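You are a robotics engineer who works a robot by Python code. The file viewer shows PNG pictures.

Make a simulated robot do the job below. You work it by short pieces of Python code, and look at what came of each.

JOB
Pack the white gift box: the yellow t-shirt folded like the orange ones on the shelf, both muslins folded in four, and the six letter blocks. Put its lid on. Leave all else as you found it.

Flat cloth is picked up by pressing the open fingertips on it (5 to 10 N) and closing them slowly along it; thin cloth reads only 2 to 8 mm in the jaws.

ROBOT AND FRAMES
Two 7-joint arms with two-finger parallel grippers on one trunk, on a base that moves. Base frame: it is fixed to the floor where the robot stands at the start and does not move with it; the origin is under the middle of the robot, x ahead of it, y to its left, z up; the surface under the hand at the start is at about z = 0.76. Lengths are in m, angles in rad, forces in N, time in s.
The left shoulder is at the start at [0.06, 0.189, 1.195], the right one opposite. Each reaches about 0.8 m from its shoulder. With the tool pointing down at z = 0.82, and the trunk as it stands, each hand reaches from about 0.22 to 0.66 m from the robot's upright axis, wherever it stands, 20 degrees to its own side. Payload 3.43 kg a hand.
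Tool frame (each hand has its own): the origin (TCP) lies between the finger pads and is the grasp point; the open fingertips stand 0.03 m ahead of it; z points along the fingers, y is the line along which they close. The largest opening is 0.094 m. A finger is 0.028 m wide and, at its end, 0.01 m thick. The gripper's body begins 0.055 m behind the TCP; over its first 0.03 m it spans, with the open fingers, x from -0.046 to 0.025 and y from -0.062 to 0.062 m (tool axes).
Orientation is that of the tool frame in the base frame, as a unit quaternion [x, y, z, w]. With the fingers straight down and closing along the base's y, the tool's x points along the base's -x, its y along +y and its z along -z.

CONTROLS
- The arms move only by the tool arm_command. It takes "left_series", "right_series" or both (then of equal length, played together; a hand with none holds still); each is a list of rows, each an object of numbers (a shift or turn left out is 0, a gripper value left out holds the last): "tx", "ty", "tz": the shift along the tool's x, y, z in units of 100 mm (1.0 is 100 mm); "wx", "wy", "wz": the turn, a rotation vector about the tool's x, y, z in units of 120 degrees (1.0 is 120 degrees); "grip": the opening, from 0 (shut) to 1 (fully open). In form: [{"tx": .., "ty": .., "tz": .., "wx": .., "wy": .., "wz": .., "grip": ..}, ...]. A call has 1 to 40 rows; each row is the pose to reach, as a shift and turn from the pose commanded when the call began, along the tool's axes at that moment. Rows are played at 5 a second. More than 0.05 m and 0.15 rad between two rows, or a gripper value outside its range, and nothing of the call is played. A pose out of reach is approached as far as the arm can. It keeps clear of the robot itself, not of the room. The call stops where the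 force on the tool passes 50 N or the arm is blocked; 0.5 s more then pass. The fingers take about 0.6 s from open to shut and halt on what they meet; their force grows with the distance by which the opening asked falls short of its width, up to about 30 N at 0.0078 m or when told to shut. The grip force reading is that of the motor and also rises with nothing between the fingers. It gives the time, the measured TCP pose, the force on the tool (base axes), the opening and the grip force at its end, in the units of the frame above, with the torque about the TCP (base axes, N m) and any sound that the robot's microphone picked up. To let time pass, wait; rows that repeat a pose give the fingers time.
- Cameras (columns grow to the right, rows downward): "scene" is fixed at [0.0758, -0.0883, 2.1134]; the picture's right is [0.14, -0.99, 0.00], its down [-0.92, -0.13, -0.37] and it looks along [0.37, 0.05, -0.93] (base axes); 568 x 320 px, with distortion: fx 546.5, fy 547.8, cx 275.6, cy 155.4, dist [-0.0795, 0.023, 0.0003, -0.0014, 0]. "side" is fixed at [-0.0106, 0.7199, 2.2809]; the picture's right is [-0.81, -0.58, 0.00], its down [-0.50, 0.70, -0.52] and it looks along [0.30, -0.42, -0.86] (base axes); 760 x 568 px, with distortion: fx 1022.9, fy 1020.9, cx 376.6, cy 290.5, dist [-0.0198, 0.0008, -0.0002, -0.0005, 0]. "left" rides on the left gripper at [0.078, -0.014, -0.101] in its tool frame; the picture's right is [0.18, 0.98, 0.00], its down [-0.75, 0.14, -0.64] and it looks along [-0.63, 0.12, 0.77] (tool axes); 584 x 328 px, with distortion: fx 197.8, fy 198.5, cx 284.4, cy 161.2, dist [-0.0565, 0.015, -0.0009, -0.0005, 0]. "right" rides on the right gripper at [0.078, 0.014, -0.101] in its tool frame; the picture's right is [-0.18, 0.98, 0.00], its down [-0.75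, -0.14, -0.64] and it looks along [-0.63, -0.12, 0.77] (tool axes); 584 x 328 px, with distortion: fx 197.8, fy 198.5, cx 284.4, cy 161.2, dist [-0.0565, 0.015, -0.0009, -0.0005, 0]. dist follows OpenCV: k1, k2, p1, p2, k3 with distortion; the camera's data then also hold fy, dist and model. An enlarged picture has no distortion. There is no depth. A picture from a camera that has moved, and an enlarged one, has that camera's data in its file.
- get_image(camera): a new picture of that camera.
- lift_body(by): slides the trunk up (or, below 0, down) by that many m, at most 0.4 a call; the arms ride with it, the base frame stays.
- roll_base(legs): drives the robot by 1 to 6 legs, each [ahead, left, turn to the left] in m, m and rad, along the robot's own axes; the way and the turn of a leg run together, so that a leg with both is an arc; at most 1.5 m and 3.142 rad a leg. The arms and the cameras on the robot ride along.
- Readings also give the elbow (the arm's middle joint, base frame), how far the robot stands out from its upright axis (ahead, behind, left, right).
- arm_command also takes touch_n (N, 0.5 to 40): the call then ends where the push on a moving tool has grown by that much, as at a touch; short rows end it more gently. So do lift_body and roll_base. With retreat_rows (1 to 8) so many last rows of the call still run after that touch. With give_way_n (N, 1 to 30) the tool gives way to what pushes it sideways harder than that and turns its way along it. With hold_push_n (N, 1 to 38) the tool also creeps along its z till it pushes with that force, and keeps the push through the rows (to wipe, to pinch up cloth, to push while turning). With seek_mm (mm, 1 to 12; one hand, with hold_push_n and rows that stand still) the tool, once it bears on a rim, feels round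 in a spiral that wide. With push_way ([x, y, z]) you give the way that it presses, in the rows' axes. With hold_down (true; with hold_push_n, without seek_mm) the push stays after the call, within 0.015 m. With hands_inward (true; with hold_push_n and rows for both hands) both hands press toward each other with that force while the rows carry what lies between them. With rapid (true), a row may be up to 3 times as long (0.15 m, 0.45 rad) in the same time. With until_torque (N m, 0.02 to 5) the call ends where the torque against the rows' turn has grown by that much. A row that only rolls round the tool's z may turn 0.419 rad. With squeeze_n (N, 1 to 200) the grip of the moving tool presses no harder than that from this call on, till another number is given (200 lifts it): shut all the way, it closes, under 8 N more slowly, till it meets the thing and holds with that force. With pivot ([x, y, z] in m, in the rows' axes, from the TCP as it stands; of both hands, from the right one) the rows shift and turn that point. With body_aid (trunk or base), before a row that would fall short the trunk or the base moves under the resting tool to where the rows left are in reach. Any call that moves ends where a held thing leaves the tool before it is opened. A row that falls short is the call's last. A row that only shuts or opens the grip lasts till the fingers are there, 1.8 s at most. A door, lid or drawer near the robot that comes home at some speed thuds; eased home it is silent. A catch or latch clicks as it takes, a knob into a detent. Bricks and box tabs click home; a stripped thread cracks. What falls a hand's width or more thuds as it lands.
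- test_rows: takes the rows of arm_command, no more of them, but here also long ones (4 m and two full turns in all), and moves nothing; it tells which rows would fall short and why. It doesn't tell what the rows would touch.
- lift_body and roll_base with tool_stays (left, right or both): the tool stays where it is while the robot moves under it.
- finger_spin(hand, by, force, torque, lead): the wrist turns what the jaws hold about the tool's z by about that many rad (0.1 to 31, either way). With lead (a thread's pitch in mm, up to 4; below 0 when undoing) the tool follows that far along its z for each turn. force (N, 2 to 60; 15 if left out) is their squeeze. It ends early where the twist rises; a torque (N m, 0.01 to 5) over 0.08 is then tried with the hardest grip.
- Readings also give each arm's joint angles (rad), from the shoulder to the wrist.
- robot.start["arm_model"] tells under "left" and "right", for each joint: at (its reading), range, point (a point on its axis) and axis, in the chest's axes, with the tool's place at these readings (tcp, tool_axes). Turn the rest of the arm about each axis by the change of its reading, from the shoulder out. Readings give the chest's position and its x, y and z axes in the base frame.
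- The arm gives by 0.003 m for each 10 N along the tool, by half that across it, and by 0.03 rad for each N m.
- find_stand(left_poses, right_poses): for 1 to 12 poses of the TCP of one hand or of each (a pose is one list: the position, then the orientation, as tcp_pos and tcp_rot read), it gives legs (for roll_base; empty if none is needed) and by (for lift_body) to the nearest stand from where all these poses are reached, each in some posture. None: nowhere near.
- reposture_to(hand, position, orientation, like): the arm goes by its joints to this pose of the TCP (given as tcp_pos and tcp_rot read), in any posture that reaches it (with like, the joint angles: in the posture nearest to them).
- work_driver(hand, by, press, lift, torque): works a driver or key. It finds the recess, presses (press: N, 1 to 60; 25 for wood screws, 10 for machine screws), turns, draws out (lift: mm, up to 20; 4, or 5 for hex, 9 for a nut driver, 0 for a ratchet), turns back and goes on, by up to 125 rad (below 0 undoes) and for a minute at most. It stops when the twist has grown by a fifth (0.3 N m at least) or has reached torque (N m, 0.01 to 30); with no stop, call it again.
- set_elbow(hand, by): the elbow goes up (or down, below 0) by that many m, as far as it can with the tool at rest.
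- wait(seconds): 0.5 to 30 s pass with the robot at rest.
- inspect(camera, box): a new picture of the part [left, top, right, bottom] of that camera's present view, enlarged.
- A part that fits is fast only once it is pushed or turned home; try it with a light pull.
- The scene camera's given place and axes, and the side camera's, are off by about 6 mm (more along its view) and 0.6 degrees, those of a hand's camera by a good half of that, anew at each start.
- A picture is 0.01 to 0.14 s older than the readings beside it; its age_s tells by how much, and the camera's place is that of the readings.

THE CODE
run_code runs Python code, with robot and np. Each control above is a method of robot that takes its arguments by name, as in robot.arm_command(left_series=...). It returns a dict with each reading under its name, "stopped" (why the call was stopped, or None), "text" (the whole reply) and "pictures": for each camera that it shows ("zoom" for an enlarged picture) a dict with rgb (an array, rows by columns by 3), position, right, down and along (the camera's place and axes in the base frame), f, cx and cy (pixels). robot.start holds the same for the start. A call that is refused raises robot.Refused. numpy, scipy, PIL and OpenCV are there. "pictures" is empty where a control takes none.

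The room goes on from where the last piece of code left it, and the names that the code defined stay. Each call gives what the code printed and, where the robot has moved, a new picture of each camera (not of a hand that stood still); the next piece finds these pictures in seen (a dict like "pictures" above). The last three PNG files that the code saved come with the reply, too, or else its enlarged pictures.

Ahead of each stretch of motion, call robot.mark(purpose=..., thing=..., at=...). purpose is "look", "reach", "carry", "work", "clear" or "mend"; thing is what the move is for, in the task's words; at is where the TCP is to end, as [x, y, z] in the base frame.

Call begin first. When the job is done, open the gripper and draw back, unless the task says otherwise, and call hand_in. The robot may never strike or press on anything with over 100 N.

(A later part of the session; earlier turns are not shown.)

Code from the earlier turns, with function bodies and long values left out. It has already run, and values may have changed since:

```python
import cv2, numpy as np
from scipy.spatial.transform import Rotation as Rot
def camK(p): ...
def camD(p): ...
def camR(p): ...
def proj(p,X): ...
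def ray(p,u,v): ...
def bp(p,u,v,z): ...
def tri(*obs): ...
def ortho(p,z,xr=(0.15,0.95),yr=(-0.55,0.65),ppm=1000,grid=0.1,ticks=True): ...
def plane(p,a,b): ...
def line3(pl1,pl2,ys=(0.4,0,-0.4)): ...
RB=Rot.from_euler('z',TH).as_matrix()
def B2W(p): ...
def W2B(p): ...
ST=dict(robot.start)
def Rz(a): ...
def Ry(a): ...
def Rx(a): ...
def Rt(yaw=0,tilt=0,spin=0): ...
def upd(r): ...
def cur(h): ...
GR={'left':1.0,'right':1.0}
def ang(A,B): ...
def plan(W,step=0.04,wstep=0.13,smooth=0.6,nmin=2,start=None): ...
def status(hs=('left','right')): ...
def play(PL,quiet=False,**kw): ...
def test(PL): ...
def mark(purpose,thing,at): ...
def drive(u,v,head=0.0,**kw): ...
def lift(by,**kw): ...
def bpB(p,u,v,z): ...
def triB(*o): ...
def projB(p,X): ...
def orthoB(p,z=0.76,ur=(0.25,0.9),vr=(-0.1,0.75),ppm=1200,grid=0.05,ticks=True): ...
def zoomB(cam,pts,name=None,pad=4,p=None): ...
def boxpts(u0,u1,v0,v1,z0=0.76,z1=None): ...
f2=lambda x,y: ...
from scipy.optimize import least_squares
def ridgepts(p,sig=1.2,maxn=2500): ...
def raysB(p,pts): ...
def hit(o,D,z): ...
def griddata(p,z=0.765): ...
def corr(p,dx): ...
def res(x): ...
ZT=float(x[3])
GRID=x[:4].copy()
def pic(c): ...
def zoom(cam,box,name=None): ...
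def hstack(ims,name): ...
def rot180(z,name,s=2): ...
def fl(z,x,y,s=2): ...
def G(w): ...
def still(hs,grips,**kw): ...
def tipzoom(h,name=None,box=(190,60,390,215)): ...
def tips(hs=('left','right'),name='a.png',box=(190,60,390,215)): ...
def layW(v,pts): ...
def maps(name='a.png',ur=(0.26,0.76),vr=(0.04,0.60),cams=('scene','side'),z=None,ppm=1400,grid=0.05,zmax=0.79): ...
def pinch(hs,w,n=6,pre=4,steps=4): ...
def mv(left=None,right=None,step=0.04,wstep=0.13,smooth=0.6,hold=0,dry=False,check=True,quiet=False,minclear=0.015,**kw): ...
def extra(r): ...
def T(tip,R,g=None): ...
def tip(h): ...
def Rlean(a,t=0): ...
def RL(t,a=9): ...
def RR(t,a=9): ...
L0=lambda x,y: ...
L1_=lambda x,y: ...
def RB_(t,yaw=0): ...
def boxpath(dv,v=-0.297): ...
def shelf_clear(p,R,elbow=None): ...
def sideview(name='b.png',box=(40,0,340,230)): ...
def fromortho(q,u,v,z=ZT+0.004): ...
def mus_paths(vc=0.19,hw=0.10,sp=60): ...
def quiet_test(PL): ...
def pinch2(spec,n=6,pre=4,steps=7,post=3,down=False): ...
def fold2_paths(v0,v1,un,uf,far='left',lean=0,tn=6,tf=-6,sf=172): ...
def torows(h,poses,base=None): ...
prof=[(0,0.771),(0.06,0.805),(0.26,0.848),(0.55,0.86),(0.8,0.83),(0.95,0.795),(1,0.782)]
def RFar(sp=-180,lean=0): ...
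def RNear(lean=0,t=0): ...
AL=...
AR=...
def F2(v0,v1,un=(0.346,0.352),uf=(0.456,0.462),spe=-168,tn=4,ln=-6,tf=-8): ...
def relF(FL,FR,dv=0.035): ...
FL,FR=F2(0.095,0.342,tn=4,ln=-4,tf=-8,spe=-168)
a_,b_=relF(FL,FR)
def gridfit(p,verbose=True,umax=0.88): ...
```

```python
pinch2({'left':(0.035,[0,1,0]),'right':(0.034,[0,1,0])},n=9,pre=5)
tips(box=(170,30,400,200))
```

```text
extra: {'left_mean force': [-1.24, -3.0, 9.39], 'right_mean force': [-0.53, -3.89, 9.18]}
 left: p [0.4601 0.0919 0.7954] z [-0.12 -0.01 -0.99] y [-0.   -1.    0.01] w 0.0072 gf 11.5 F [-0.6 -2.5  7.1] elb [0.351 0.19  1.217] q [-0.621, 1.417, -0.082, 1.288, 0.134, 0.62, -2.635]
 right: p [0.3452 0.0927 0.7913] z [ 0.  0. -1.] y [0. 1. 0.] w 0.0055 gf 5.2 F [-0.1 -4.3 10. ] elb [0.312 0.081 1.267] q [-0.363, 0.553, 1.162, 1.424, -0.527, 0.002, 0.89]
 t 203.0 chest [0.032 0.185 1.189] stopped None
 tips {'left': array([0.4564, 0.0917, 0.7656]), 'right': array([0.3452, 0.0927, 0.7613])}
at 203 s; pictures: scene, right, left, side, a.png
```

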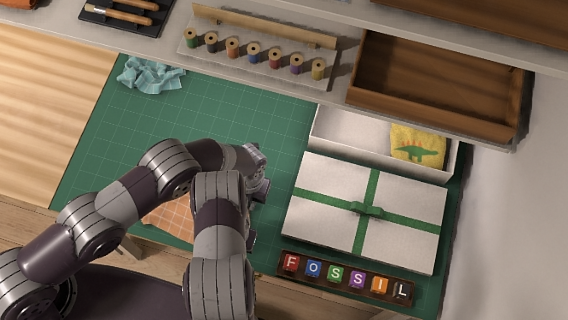

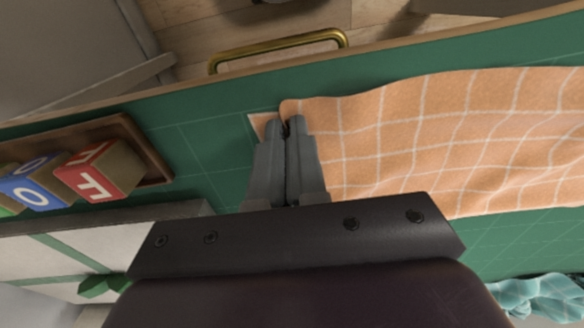

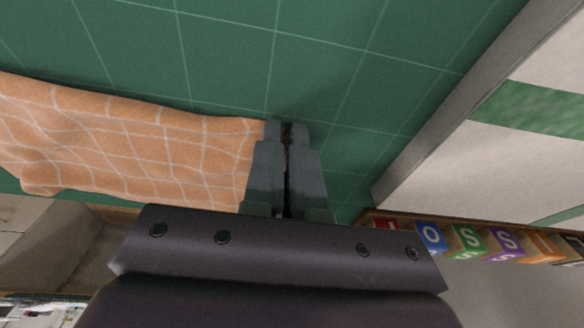

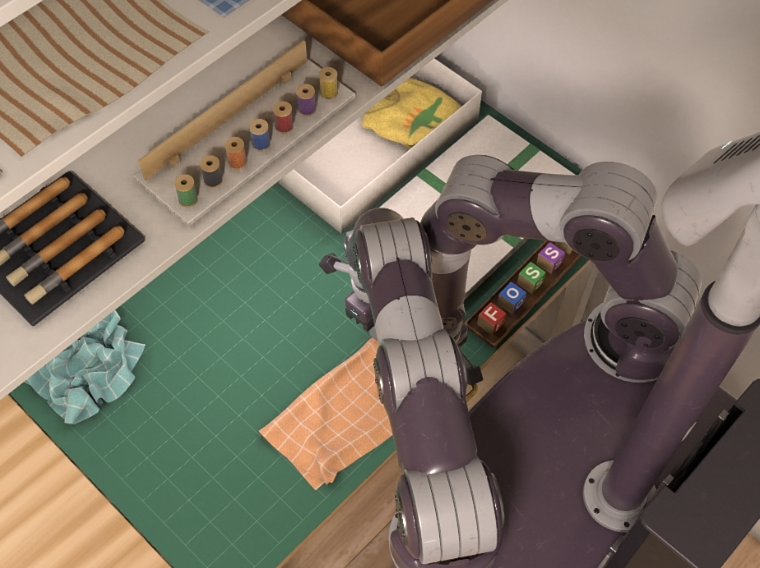

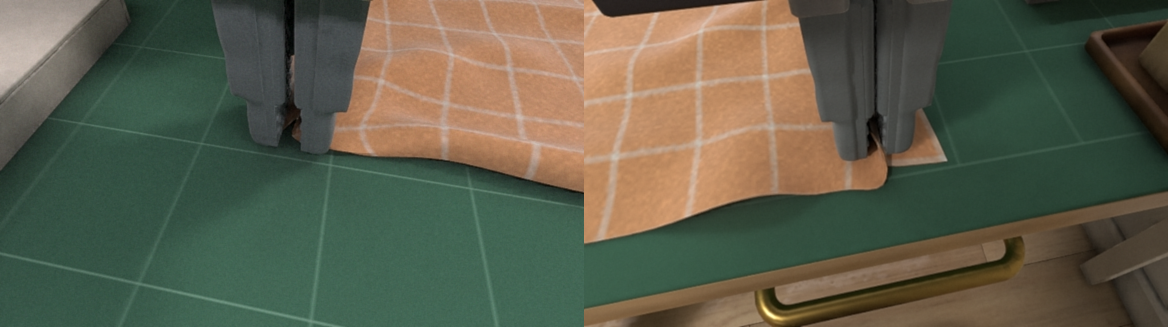

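```python
mark('mend','peach muslin near corner',[0.346,0.078,0.795])
RQ=Rlean(4.5,-2)
mv(right=[T([0.345,0.092,0.769],Rlean(1,-1),0),T([0.345,0.080,0.772],Rlean(3,-2),G(0.03)),T([0.345,0.076,0.776],RQ,G(0.04)),T([0.345,0.076,0.769],RQ,G(0.04))],step=0.008,smooth=0)
tips(('right',),'b.png',box=(200,60,380,180))
pinch2({'right':(0.04,[0,1,0])},n=8,pre=4,steps=9)
tips(('right',),'c.png',box=(200,60,380,180))
```

```text
shelf gap {'right': 0.242}
 test(6 rows): every row is in reach
 right: p [0.3461 0.0747 0.7965] z [-0.04  0.08 -1.  ] y [0.   1.   0.08] w 0.0396 gf 0.0 F [-0.1 -0.1  0.1] elb [0.279 0.042 1.264] q [-0.232, 0.319, 1.531, 1.138, 0.457, 0.192, -0.22]
 t 205.2 chest [0.033 0.186 1.189] stopped None
 extra: {'left_mean force': [-0.46, -1.3, 7.94], 'right_mean force': [-0.7, -2.99, 6.97]}
 right: p [0.3464 0.0934 0.7918] z [-0.03  0.07 -1.  ] y [0.   1.   0.07] w 0.0038 gf 6.2 F [-0.5 -1.7  9.5] elb [0.281 0.057 1.259] q [-0.302, 0.365, 1.501, 1.126, 0.473, 0.176, -0.162]
 t 208.6 chest [0.032 0.185 1.189] stopped None
 tips {'right': array([0.3454, 0.0956, 0.7619])}
at 209 s; pictures: scene, right, side, b.png, c.png
```

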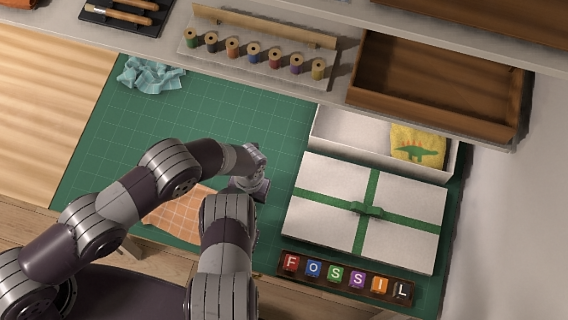

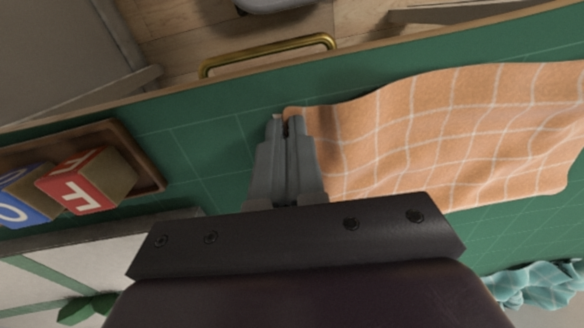

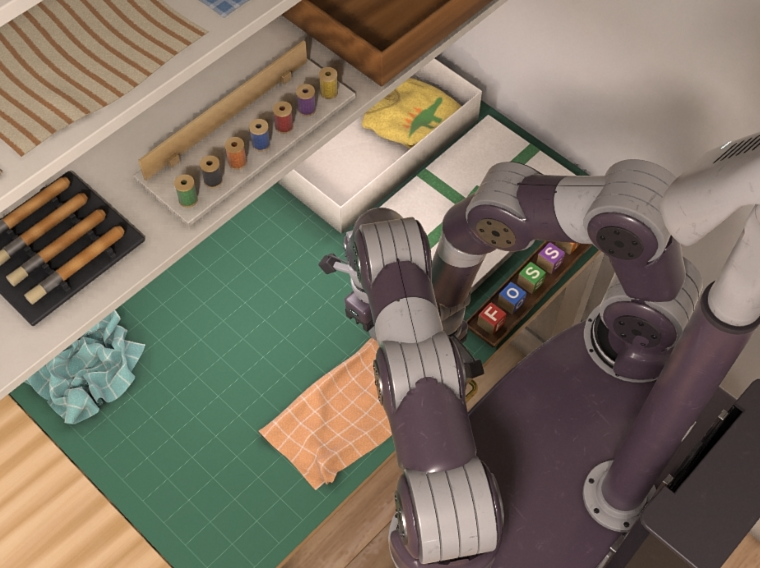

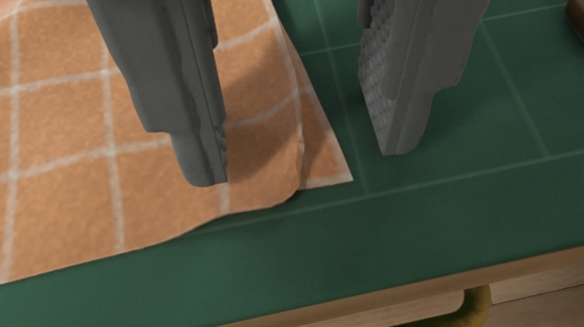

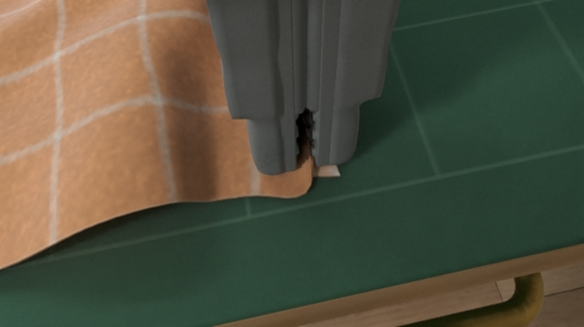

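```python
def tq(h): return W2B(ST[h+'_torque']).round(3),W2B(ST[h+'_ft_force']).round(1)
print(tq('right'))
rows=[{'ty':-float(w-0.004)/2*10,'grip':G(w)} for w in(0.009,0.014,0.019,0.023)]
r=upd(robot.arm_command(right_series=rows+[rows[-1]],hold_push_n=4));GR['right']=rows[-1]['grip'];status(('right',));print(tq('right'))
RQ=Rlean(1.5,-1)
mv(right=[T([0.346,0.088,0.776],RQ,G(0.03)),T([0.346,0.0895,0.771],RQ,G(0.031))],step=0.01,smooth=0,hold=2);print(tq('right'))
tips(('right',),'b.png',box=(200,60,380,180))
```

```text
(array([ 0.041, -0.146, -0.01 ]), array([-0.5, -1.7,  9.5]))
 right: p [0.3461 0.0862 0.7919] z [-0.03  0.08 -1.  ] y [-0.    1.    0.08] w 0.0221 gf 0.0 F [-0.4  5.9  6.1] elb [0.278 0.049 1.259] q [-0.269, 0.34, 1.538, 1.108, 0.485, 0.183, -0.209]
 t 209.8 chest [0.032 0.186 1.189] stopped None
(array([ 0.056, -0.113,  0.07 ]), array([-0.4,  5.9,  6.1]))
 shelf gap {'right': 0.245}
 test(5 rows): every row is in reach
 extra: {'left_mean force': [-0.29, -1.01, 7.87], 'right_mean force': [-0.1, 0.1, -0.06]}
 right: p [0.3457 0.0867 0.7995] z [-0.02  0.03 -1.  ] y [0.   1.   0.03] w 0.03 gf 0.0 F [-0.3  0.1 -0.1] elb [0.295 0.065 1.272] q [-0.316, 0.417, 1.34, 1.302, 0.311, 0.101, 0.007]
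 t 211.0 chest [0.033 0.186 1.189] stopped None
(array([ 0.006, -0.04 ,  0.   ]), array([-0.3,  0.1, -0.1]))
at 211 s; pictures: scene, right, side, b.png
```

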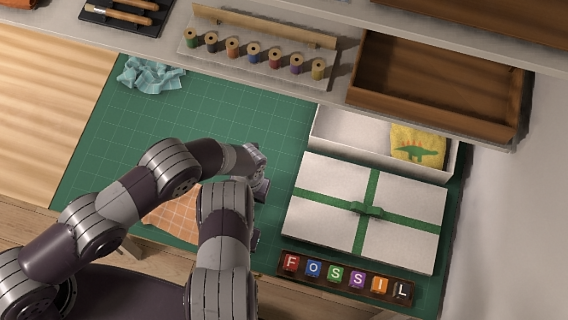

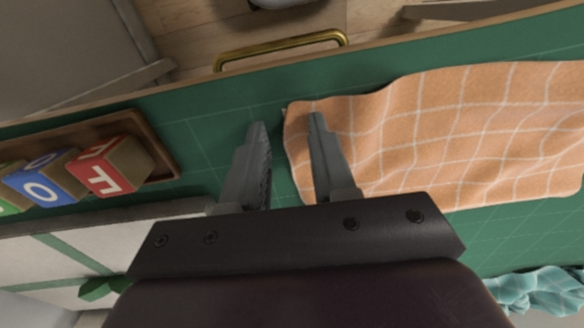

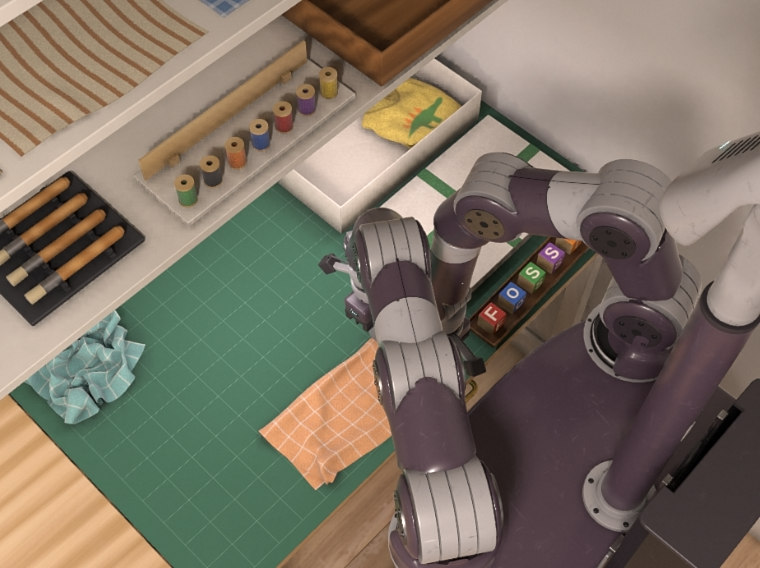

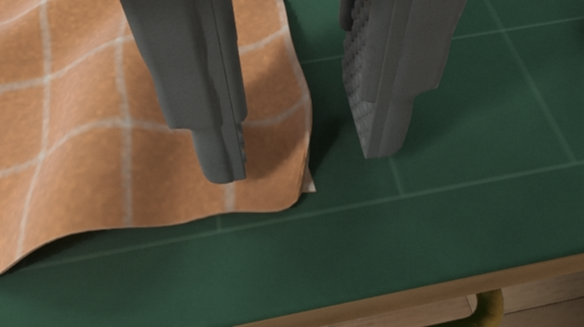

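```python
RQ=Rlean(1.0,-1)
mv(right=[T([0.346,0.093,0.790],RQ,G(0.04)),T([0.346,0.104,0.788],RQ,G(0.048)),T([0.346,0.104,0.769],RQ,G(0.048))],step=0.012,smooth=0)
w=0.048
rows=[{'grip':G(w)}]*4+[{'ty':float(f*w/2*10),'grip':G(w*(1-f))} for f in(0.08,0.16,0.24,0.32,0.40,0.40)]
r=upd(robot.arm_command(right_series=rows,hold_push_n=7));GR['right']=rows[-1]['grip'];status(('right',));print(tq('right'),tip('right'))
tips(('right',),'b.png',box=(200,60,380,180))
```

```text
shelf gap {'right': 0.241}
 test(6 rows): every row is in reach
 right: p [0.3469 0.1041 0.7991] z [-0.02  0.01 -1.  ] y [0.   1.   0.01] w 0.048 gf 0.1 F [-0.2 -0.  -0.1] elb [0.295 0.08  1.271] q [-0.384, 0.452, 1.292, 1.307, 0.18, 0.099, 0.204]
 t 212.6 chest [0.032 0.186 1.189] stopped None
 right: p [0.347  0.1124 0.7915] z [-0.01  0.02 -1.  ] y [0.   1.   0.02] w 0.0276 gf 0.1 F [-0.  -2.5  5.6] elb [0.29  0.084 1.262] q [-0.412, 0.461, 1.344, 1.23, 0.166, 0.112, 0.253]
 t 214.8 chest [0.032 0.186 1.19 ] stopped None
(array([-0.007, -0.092, -0.02 ]), array([-0. , -2.5,  5.6])) [0.3467036  0.11285059 0.76150534]
at 215 s; pictures: scene, right, side, b.png
```

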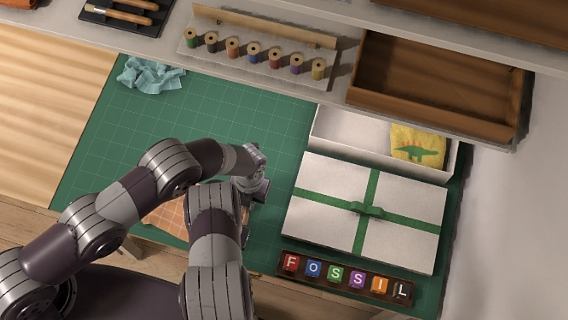

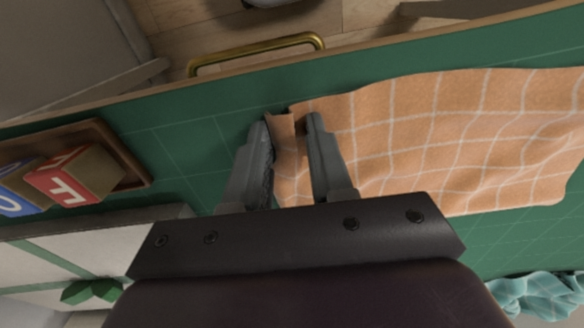

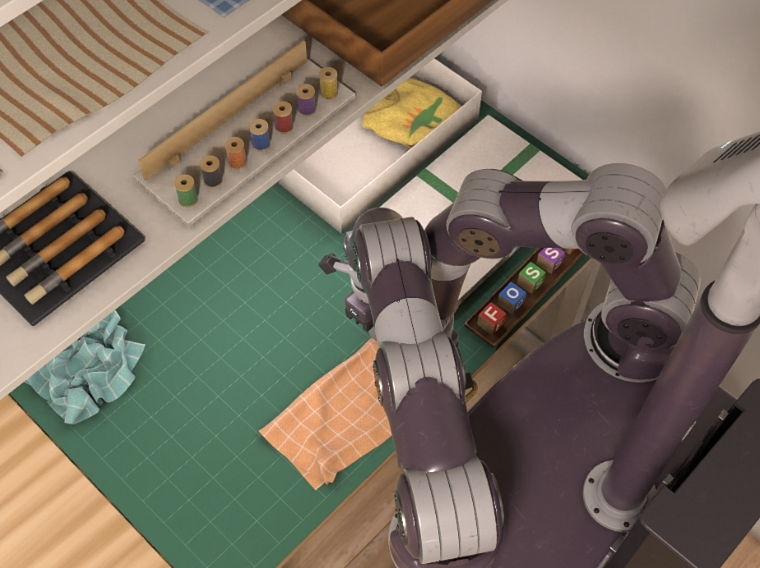

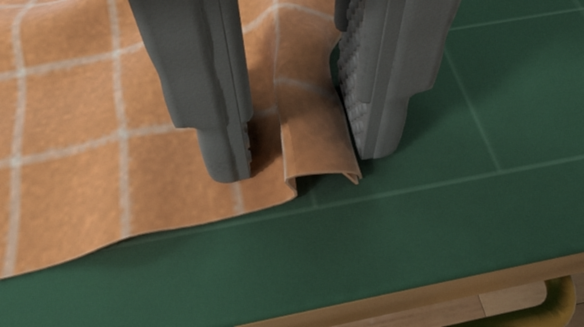

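```python
pinch2({'right':(0.0276,[0,1,0])},n=7,pre=1,steps=5)
tips(('right',),'c.png',box=(200,60,380,180))
tr_=tip('right');tl_=tip('left')
# near pinch line is 0.043 from the edge, the far one 0.026
FL=[T([0.457+0.004*f,0.092+(0.341-0.092)*f,z],Rt(0,-7-min(1,3*f),-180+12*f),0) for f,z in prof]
FR=[T([0.346+0.007*f,tr_[1]+(0.325-tr_[1])*f,0.771+(z-0.771)*(0.85 if f<0.9 else 1)],RNear(-1-3*min(1,2*f),-1+5*min(1,3*f)),0) for f,z in prof]
mark('work','peach muslin second fold',FL[-1][0])
mv(left=FL,right=FR,step=0.02)
M=maps(ur=(0.28,0.56),vr=(0.12,0.42),ppm=2400,grid=0.02)
tips(name='b.png',box=(130,10,440,200))
```

```text
extra: {'stops so far': 1, 'stopped in row 7 (right hand)': 'the arm was blocked (arm near the other arm); the commanded pose is now the measured one'}
 right: p [0.3473 0.1224 0.7919] z [-0.02  0.01 -1.  ] y [0.   1.   0.01] w 0.0113 gf 30.0 F [ 0.  -0.1  0.1] elb [0.279 0.087 1.26 ] q [-0.442, 0.405, 1.407, 1.171, 0.122, 0.168, 0.325]
 t 216.8 chest [0.033 0.186 1.185] stopped stopped in row 7 (right hand): the arm was blocked (arm near the other arm); the commanded pose is now the measured one
 tips {'right': array([0.3468, 0.1229, 0.7619])}
 shelf gap {'left': 0.089, 'right': 0.241}
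 test(18 rows): every row is in reach
 extra: {'stops so far': 1}
 left: p [0.4649 0.3419 0.8096] z [-0.14 -0.   -0.99] y [ 0.2  -0.98 -0.03] w 0.0022 gf 30.1 F [-0.2  0.4  0.5] elb [0.399 0.349 1.27 ] q [-0.086, 1.206, -0.021, 1.733, 0.031, 0.361, -2.88]
 right: p [0.3503 0.323  0.8111] z [ 0.07  0.07 -1.  ] y [0.   1.   0.07] w 0.0113 gf 29.7 F [-0.1 -0.1 -0.1] elb [0.244 0.193 1.247] q [-0.908, 0.668, 1.091, 0.946, -0.047, 0.337, 0.953]
 t 221.5 chest [0.033 0.188 1.185] stopped None
at 222 s; pictures: scene, right, left, side, c.png, a.png, b.png
```

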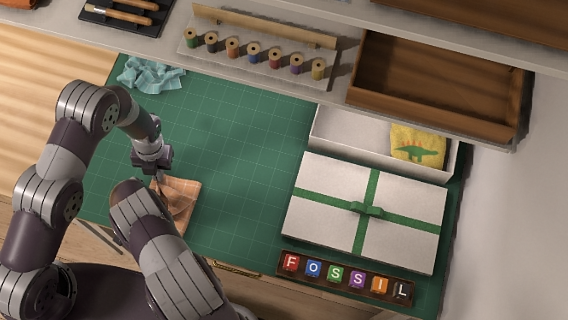

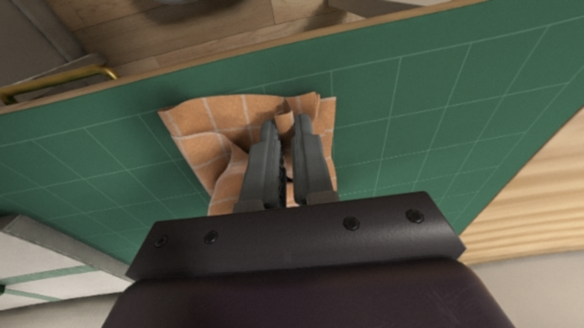

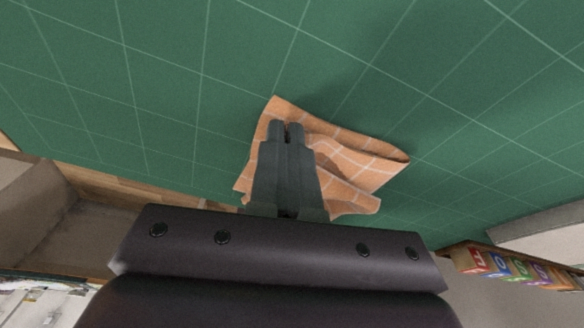

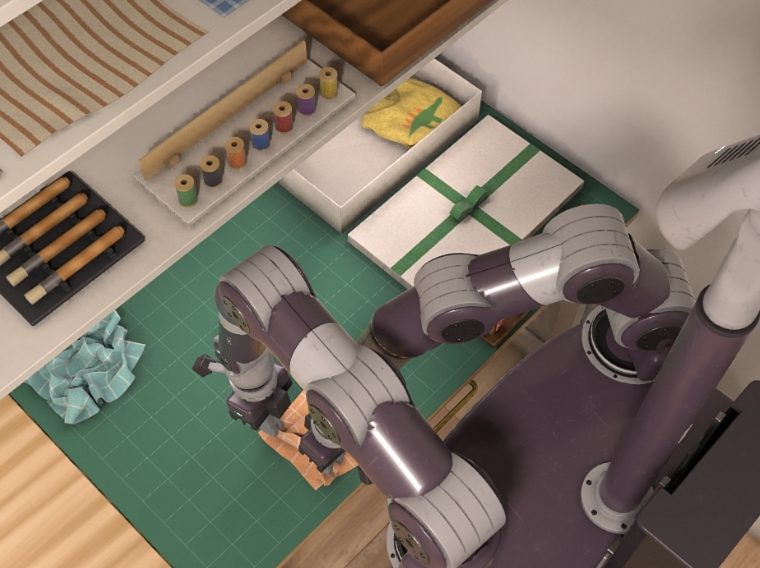

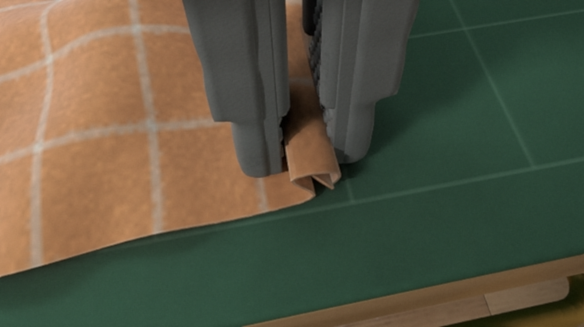

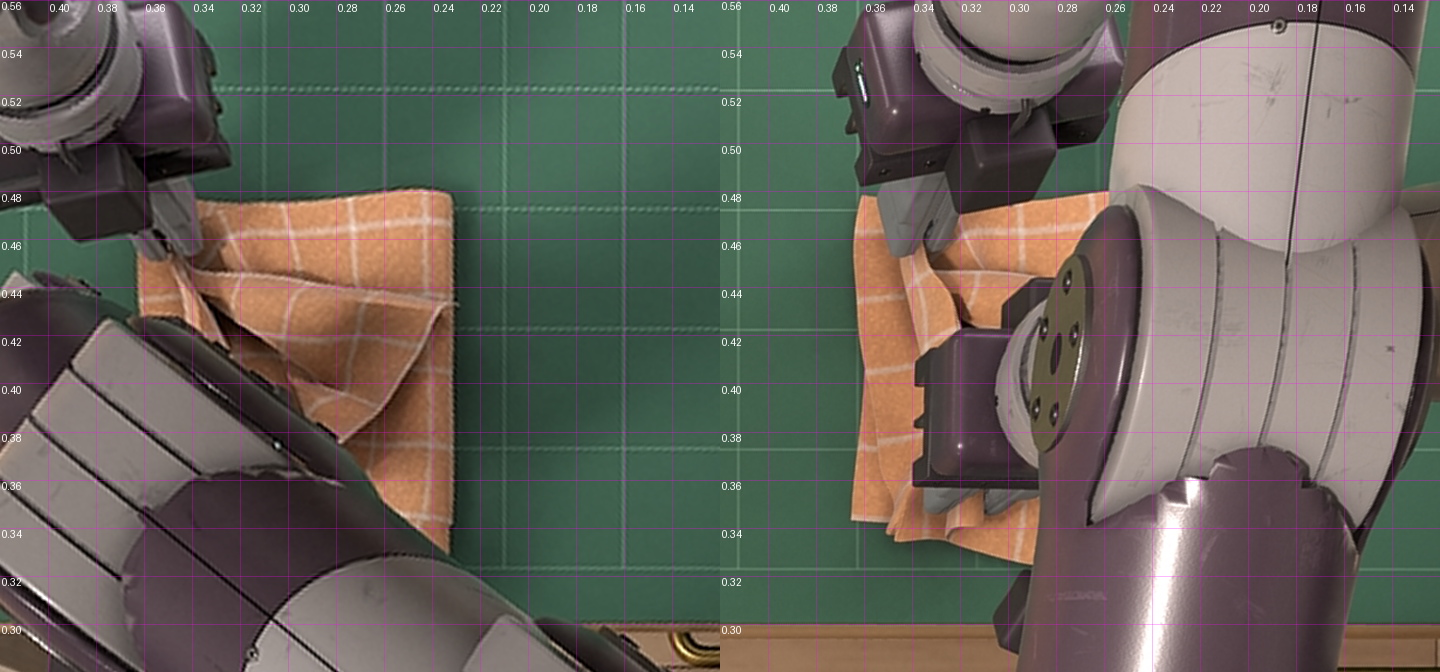

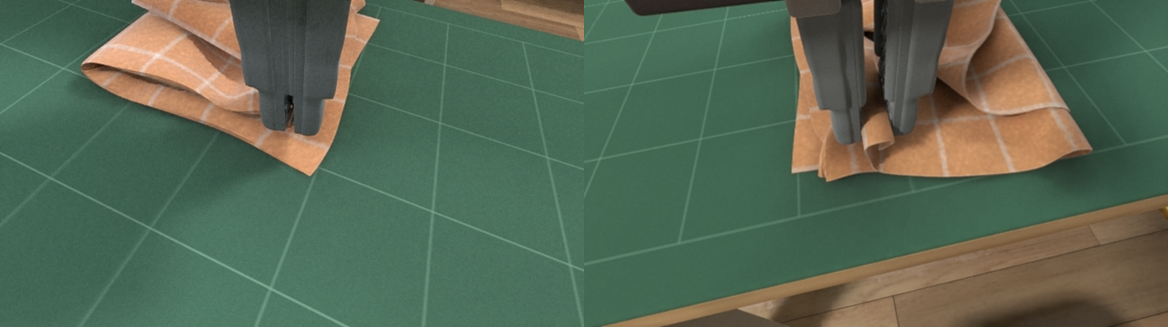

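```python
mark('mend','peach muslin second fold',[0.46,0.317,0.81])
RLf=Rt(0,-8,-168);RRn=RNear(-4,4)
pp=[(0.295,0.815),(0.235,0.853),(0.272,0.835),(0.305,0.80),(0.319,0.781)]
FL=[T([0.461,v,z],RLf,0) for v,z in pp];FR=[T([0.352,v-0.002,z],RRn,0) for v,z in pp]
mv(left=FL,right=FR,step=0.018,smooth=0.3)
M=maps(ur=(0.28,0.56),vr=(0.12,0.42),ppm=2400,grid=0.02)
tips(name='b.png',box=(130,10,440,200))
```

```text
shelf gap {'left': 0.088, 'right': 0.246}
 test(15 rows): every row is in reach
 extra: {'stops so far': 1}
 left: p [0.4658 0.3182 0.8115] z [-0.14 -0.   -0.99] y [ 0.2  -0.98 -0.03] w 0.0022 gf 29.9 F [-0.2  0.4  0.3] elb [0.397 0.331 1.271] q [-0.143, 1.215, -0.042, 1.733, 0.052, 0.374, -2.843]
 right: p [0.3499 0.3148 0.8107] z [ 0.07  0.07 -1.  ] y [0.   1.   0.07] w 0.0113 gf 29.5 F [-0.1 -0.3  0.1] elb [0.243 0.188 1.247] q [-0.895, 0.639, 1.138, 0.935, -0.044, 0.33, 0.939]
 t 225.7 chest [0.033 0.187 1.185] stopped None
at 226 s; pictures: scene, right, left, side, a.png, b.png
```

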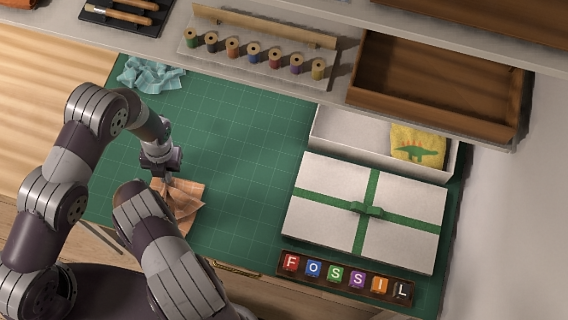

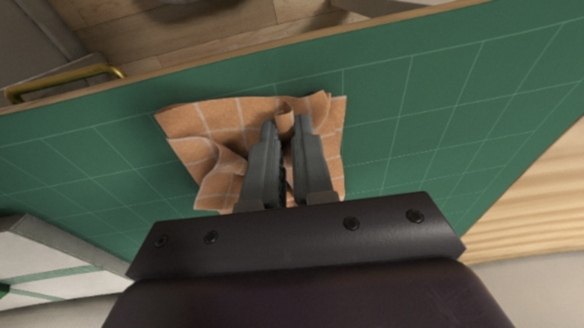

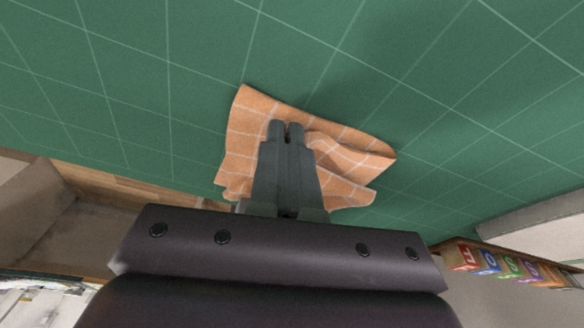

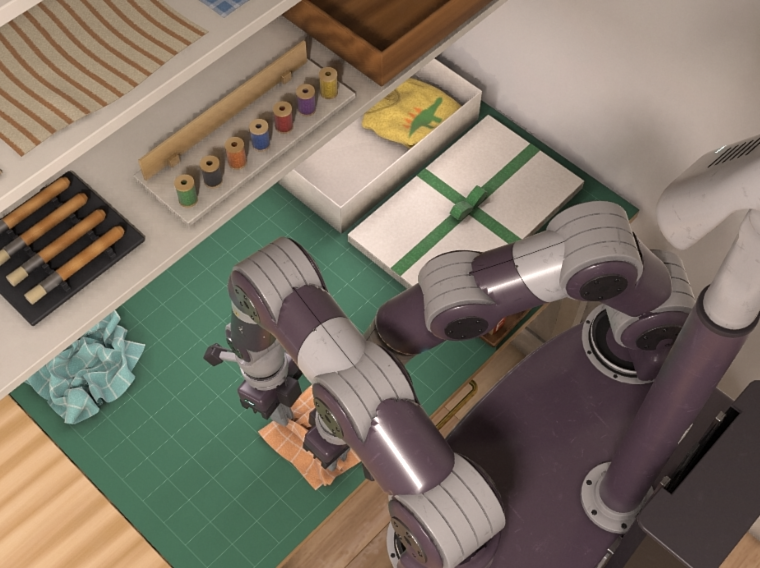

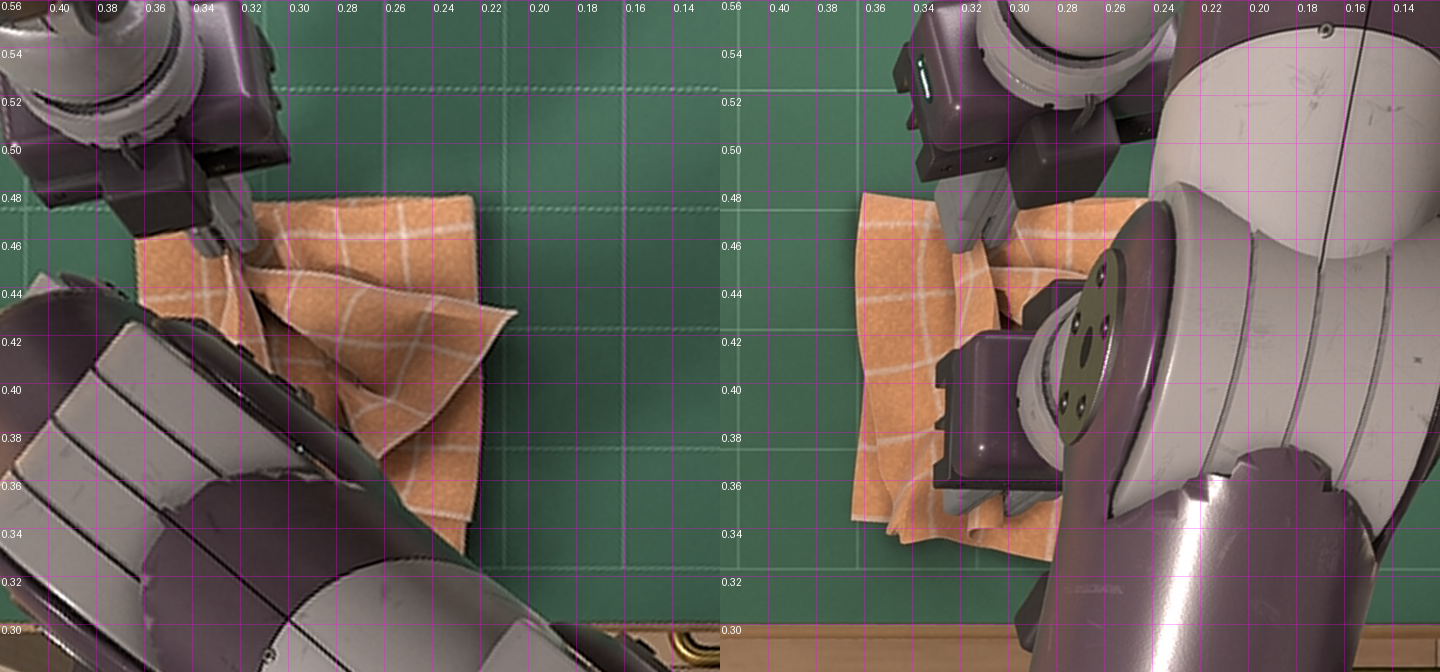

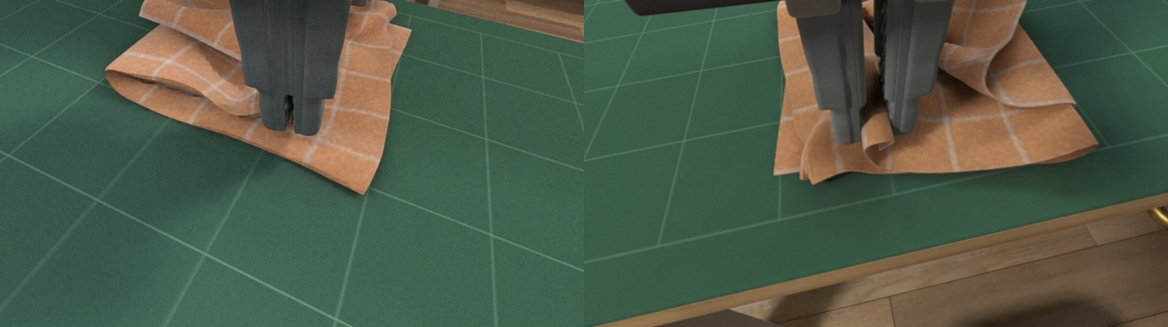

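```python
import inspect as _i
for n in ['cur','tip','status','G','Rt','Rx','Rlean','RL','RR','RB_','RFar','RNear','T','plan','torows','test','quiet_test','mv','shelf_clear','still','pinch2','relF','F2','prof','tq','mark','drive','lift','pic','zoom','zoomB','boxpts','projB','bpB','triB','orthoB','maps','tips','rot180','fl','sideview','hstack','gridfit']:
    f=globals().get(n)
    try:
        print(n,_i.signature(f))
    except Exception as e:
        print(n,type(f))
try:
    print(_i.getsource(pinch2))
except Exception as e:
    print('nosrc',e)
status()
```

```text
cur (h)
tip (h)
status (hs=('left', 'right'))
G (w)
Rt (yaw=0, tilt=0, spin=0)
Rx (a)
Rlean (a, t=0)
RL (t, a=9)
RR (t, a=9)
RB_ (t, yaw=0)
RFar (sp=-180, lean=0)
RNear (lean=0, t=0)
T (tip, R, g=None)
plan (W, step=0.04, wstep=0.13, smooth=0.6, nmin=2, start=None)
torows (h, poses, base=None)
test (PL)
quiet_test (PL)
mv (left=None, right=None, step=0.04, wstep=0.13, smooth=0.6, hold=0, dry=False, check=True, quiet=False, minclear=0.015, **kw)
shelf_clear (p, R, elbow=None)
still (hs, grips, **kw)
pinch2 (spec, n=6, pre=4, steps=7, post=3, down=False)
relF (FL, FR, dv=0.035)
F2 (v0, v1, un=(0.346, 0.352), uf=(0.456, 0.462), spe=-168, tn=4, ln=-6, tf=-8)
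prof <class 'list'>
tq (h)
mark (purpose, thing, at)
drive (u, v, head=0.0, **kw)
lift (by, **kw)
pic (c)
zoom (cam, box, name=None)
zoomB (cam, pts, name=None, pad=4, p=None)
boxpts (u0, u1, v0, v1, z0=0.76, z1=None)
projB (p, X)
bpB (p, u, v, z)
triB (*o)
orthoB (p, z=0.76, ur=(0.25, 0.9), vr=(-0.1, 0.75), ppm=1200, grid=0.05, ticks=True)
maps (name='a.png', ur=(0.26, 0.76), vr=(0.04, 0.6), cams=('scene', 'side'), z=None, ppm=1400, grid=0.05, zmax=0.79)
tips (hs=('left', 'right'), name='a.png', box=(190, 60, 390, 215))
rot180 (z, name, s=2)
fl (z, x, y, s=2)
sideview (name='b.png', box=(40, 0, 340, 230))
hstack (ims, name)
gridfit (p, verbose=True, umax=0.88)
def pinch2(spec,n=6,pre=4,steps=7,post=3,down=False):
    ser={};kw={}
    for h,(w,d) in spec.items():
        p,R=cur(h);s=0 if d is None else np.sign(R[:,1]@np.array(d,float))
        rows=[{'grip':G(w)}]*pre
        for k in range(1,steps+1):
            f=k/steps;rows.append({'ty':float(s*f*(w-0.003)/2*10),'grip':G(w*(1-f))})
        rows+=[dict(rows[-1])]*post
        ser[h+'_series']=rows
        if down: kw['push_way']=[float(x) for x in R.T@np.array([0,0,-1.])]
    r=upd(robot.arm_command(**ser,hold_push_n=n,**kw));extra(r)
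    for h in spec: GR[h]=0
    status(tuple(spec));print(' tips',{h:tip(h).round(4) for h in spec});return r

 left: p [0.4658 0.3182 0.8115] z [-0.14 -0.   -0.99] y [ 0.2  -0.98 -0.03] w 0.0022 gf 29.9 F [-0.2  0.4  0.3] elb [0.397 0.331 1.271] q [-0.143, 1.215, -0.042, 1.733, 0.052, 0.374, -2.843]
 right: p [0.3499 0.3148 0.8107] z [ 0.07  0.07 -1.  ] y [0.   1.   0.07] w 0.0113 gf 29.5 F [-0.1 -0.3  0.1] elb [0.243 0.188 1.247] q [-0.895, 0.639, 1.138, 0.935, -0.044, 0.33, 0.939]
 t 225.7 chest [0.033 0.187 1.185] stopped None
at 226 s; pictures: none, as the robot has not moved
```

```python
maps('a.png',ur=(0.26,0.62),vr=(0.1,0.5),ppm=2000)
tips(name='b.png',box=(130,20,450,260))
```

```text
at 226 s; pictures: a.png, b.png
```

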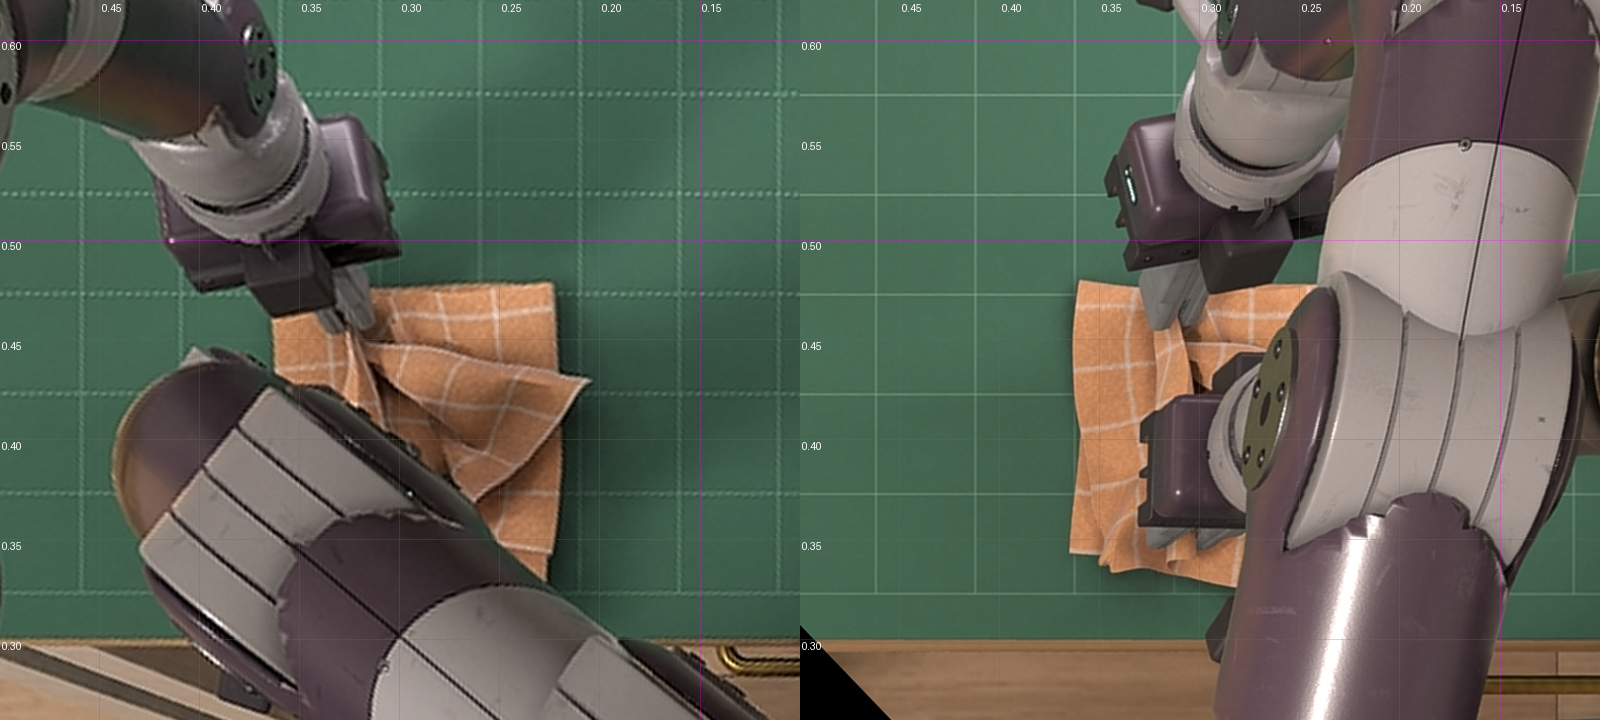

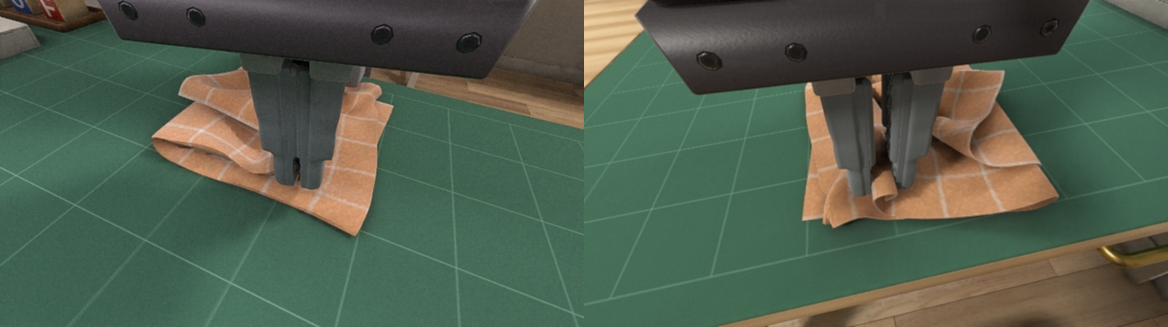

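```python
(pl,Rl),(pr,Rr)=cur('left'),cur('right')
WL,WR=relF([(pl,Rl,0)],[(pr,Rr,0)],dv=0.038)
y=np.array([0,1,0.]);z=np.array([0,0,1.])
WL+= [(pl+0.052*y+0.012*z,Rl,G(0.022)),T((0.47,0.43,0.87),Rt(0,0,-140),G(0.03))]
WR+= [(pr+0.052*y+0.012*z,Rr,G(0.022)),T((0.36,0.27,0.87),Rt(0,0,0),G(0.03))]
mv(left=WL,right=WR,step=0.02,dry=True)
mark('clear','peach muslin',WR[-1][0])
mv(left=WL[:3],right=WR[:3],step=0.012,smooth=0.3)
mv(left=WL[3:],right=WR[3:],step=0.035,smooth=0.4)
maps('a.png',ur=(0.26,0.56),vr=(0.14,0.44),ppm=2000,cams=('scene','side','left'))
tips(name='b.png',box=(130,20,450,260))
```

```text
shelf gap {'left': 0.1, 'right': 0.221}
 test(11 rows): every row is in reach
 shelf gap {'left': 0.114, 'right': 0.259}
 test(5 rows): every row is in reach
 extra: {'stops so far': 1}
 left: p [0.4649 0.3572 0.8065] z [-0.14 -0.   -0.99] y [ 0.2  -0.98 -0.03] w 0.0202 gf 0.0 F [-0.2  0.3  0.2] elb [0.4   0.361 1.268] q [-0.047, 1.216, -0.024, 1.735, 0.019, 0.354, -2.906]
 right: p [0.3507 0.3529 0.8059] z [ 0.07  0.06 -1.  ] y [0.   1.   0.07] w 0.0204 gf 0.0 F [-0.1 -0.4  0. ] elb [0.241 0.206 1.231] q [-0.949, 0.763, 1.038, 0.833, -0.049, 0.412, 0.997]
 t 227.2 chest [0.033 0.188 1.185] stopped None
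 shelf gap {'left': 0.1, 'right': 0.221}
 test(6 rows): every row is in reach
 extra: {'stops so far': 1}
 left: p [0.4698 0.43   0.8998] z [ 0.01 -0.   -1.  ] y [ 0.64 -0.77  0.01] w 0.0293 gf 0.0 F [-0.2  0.5  0.2] elb [0.359 0.414 1.356] q [0.143, 0.909, -0.019, 1.967, 0.012, 0.278, -2.599]
 right: p [0.3596 0.2699 0.9001] z [-0.    0.01 -1.  ] y [0.   1.   0.01] w 0.0295 gf 0.0 F [-0.4  0.  -0.1] elb [0.242 0.149 1.322] q [-0.791, 0.328, 1.115, 1.168, 0.009, 0.527, 0.785]
 t 230.1 chest [0.033 0.188 1.185] stopped None
at 230 s; pictures: scene, right, left, side, a.png, b.png
```

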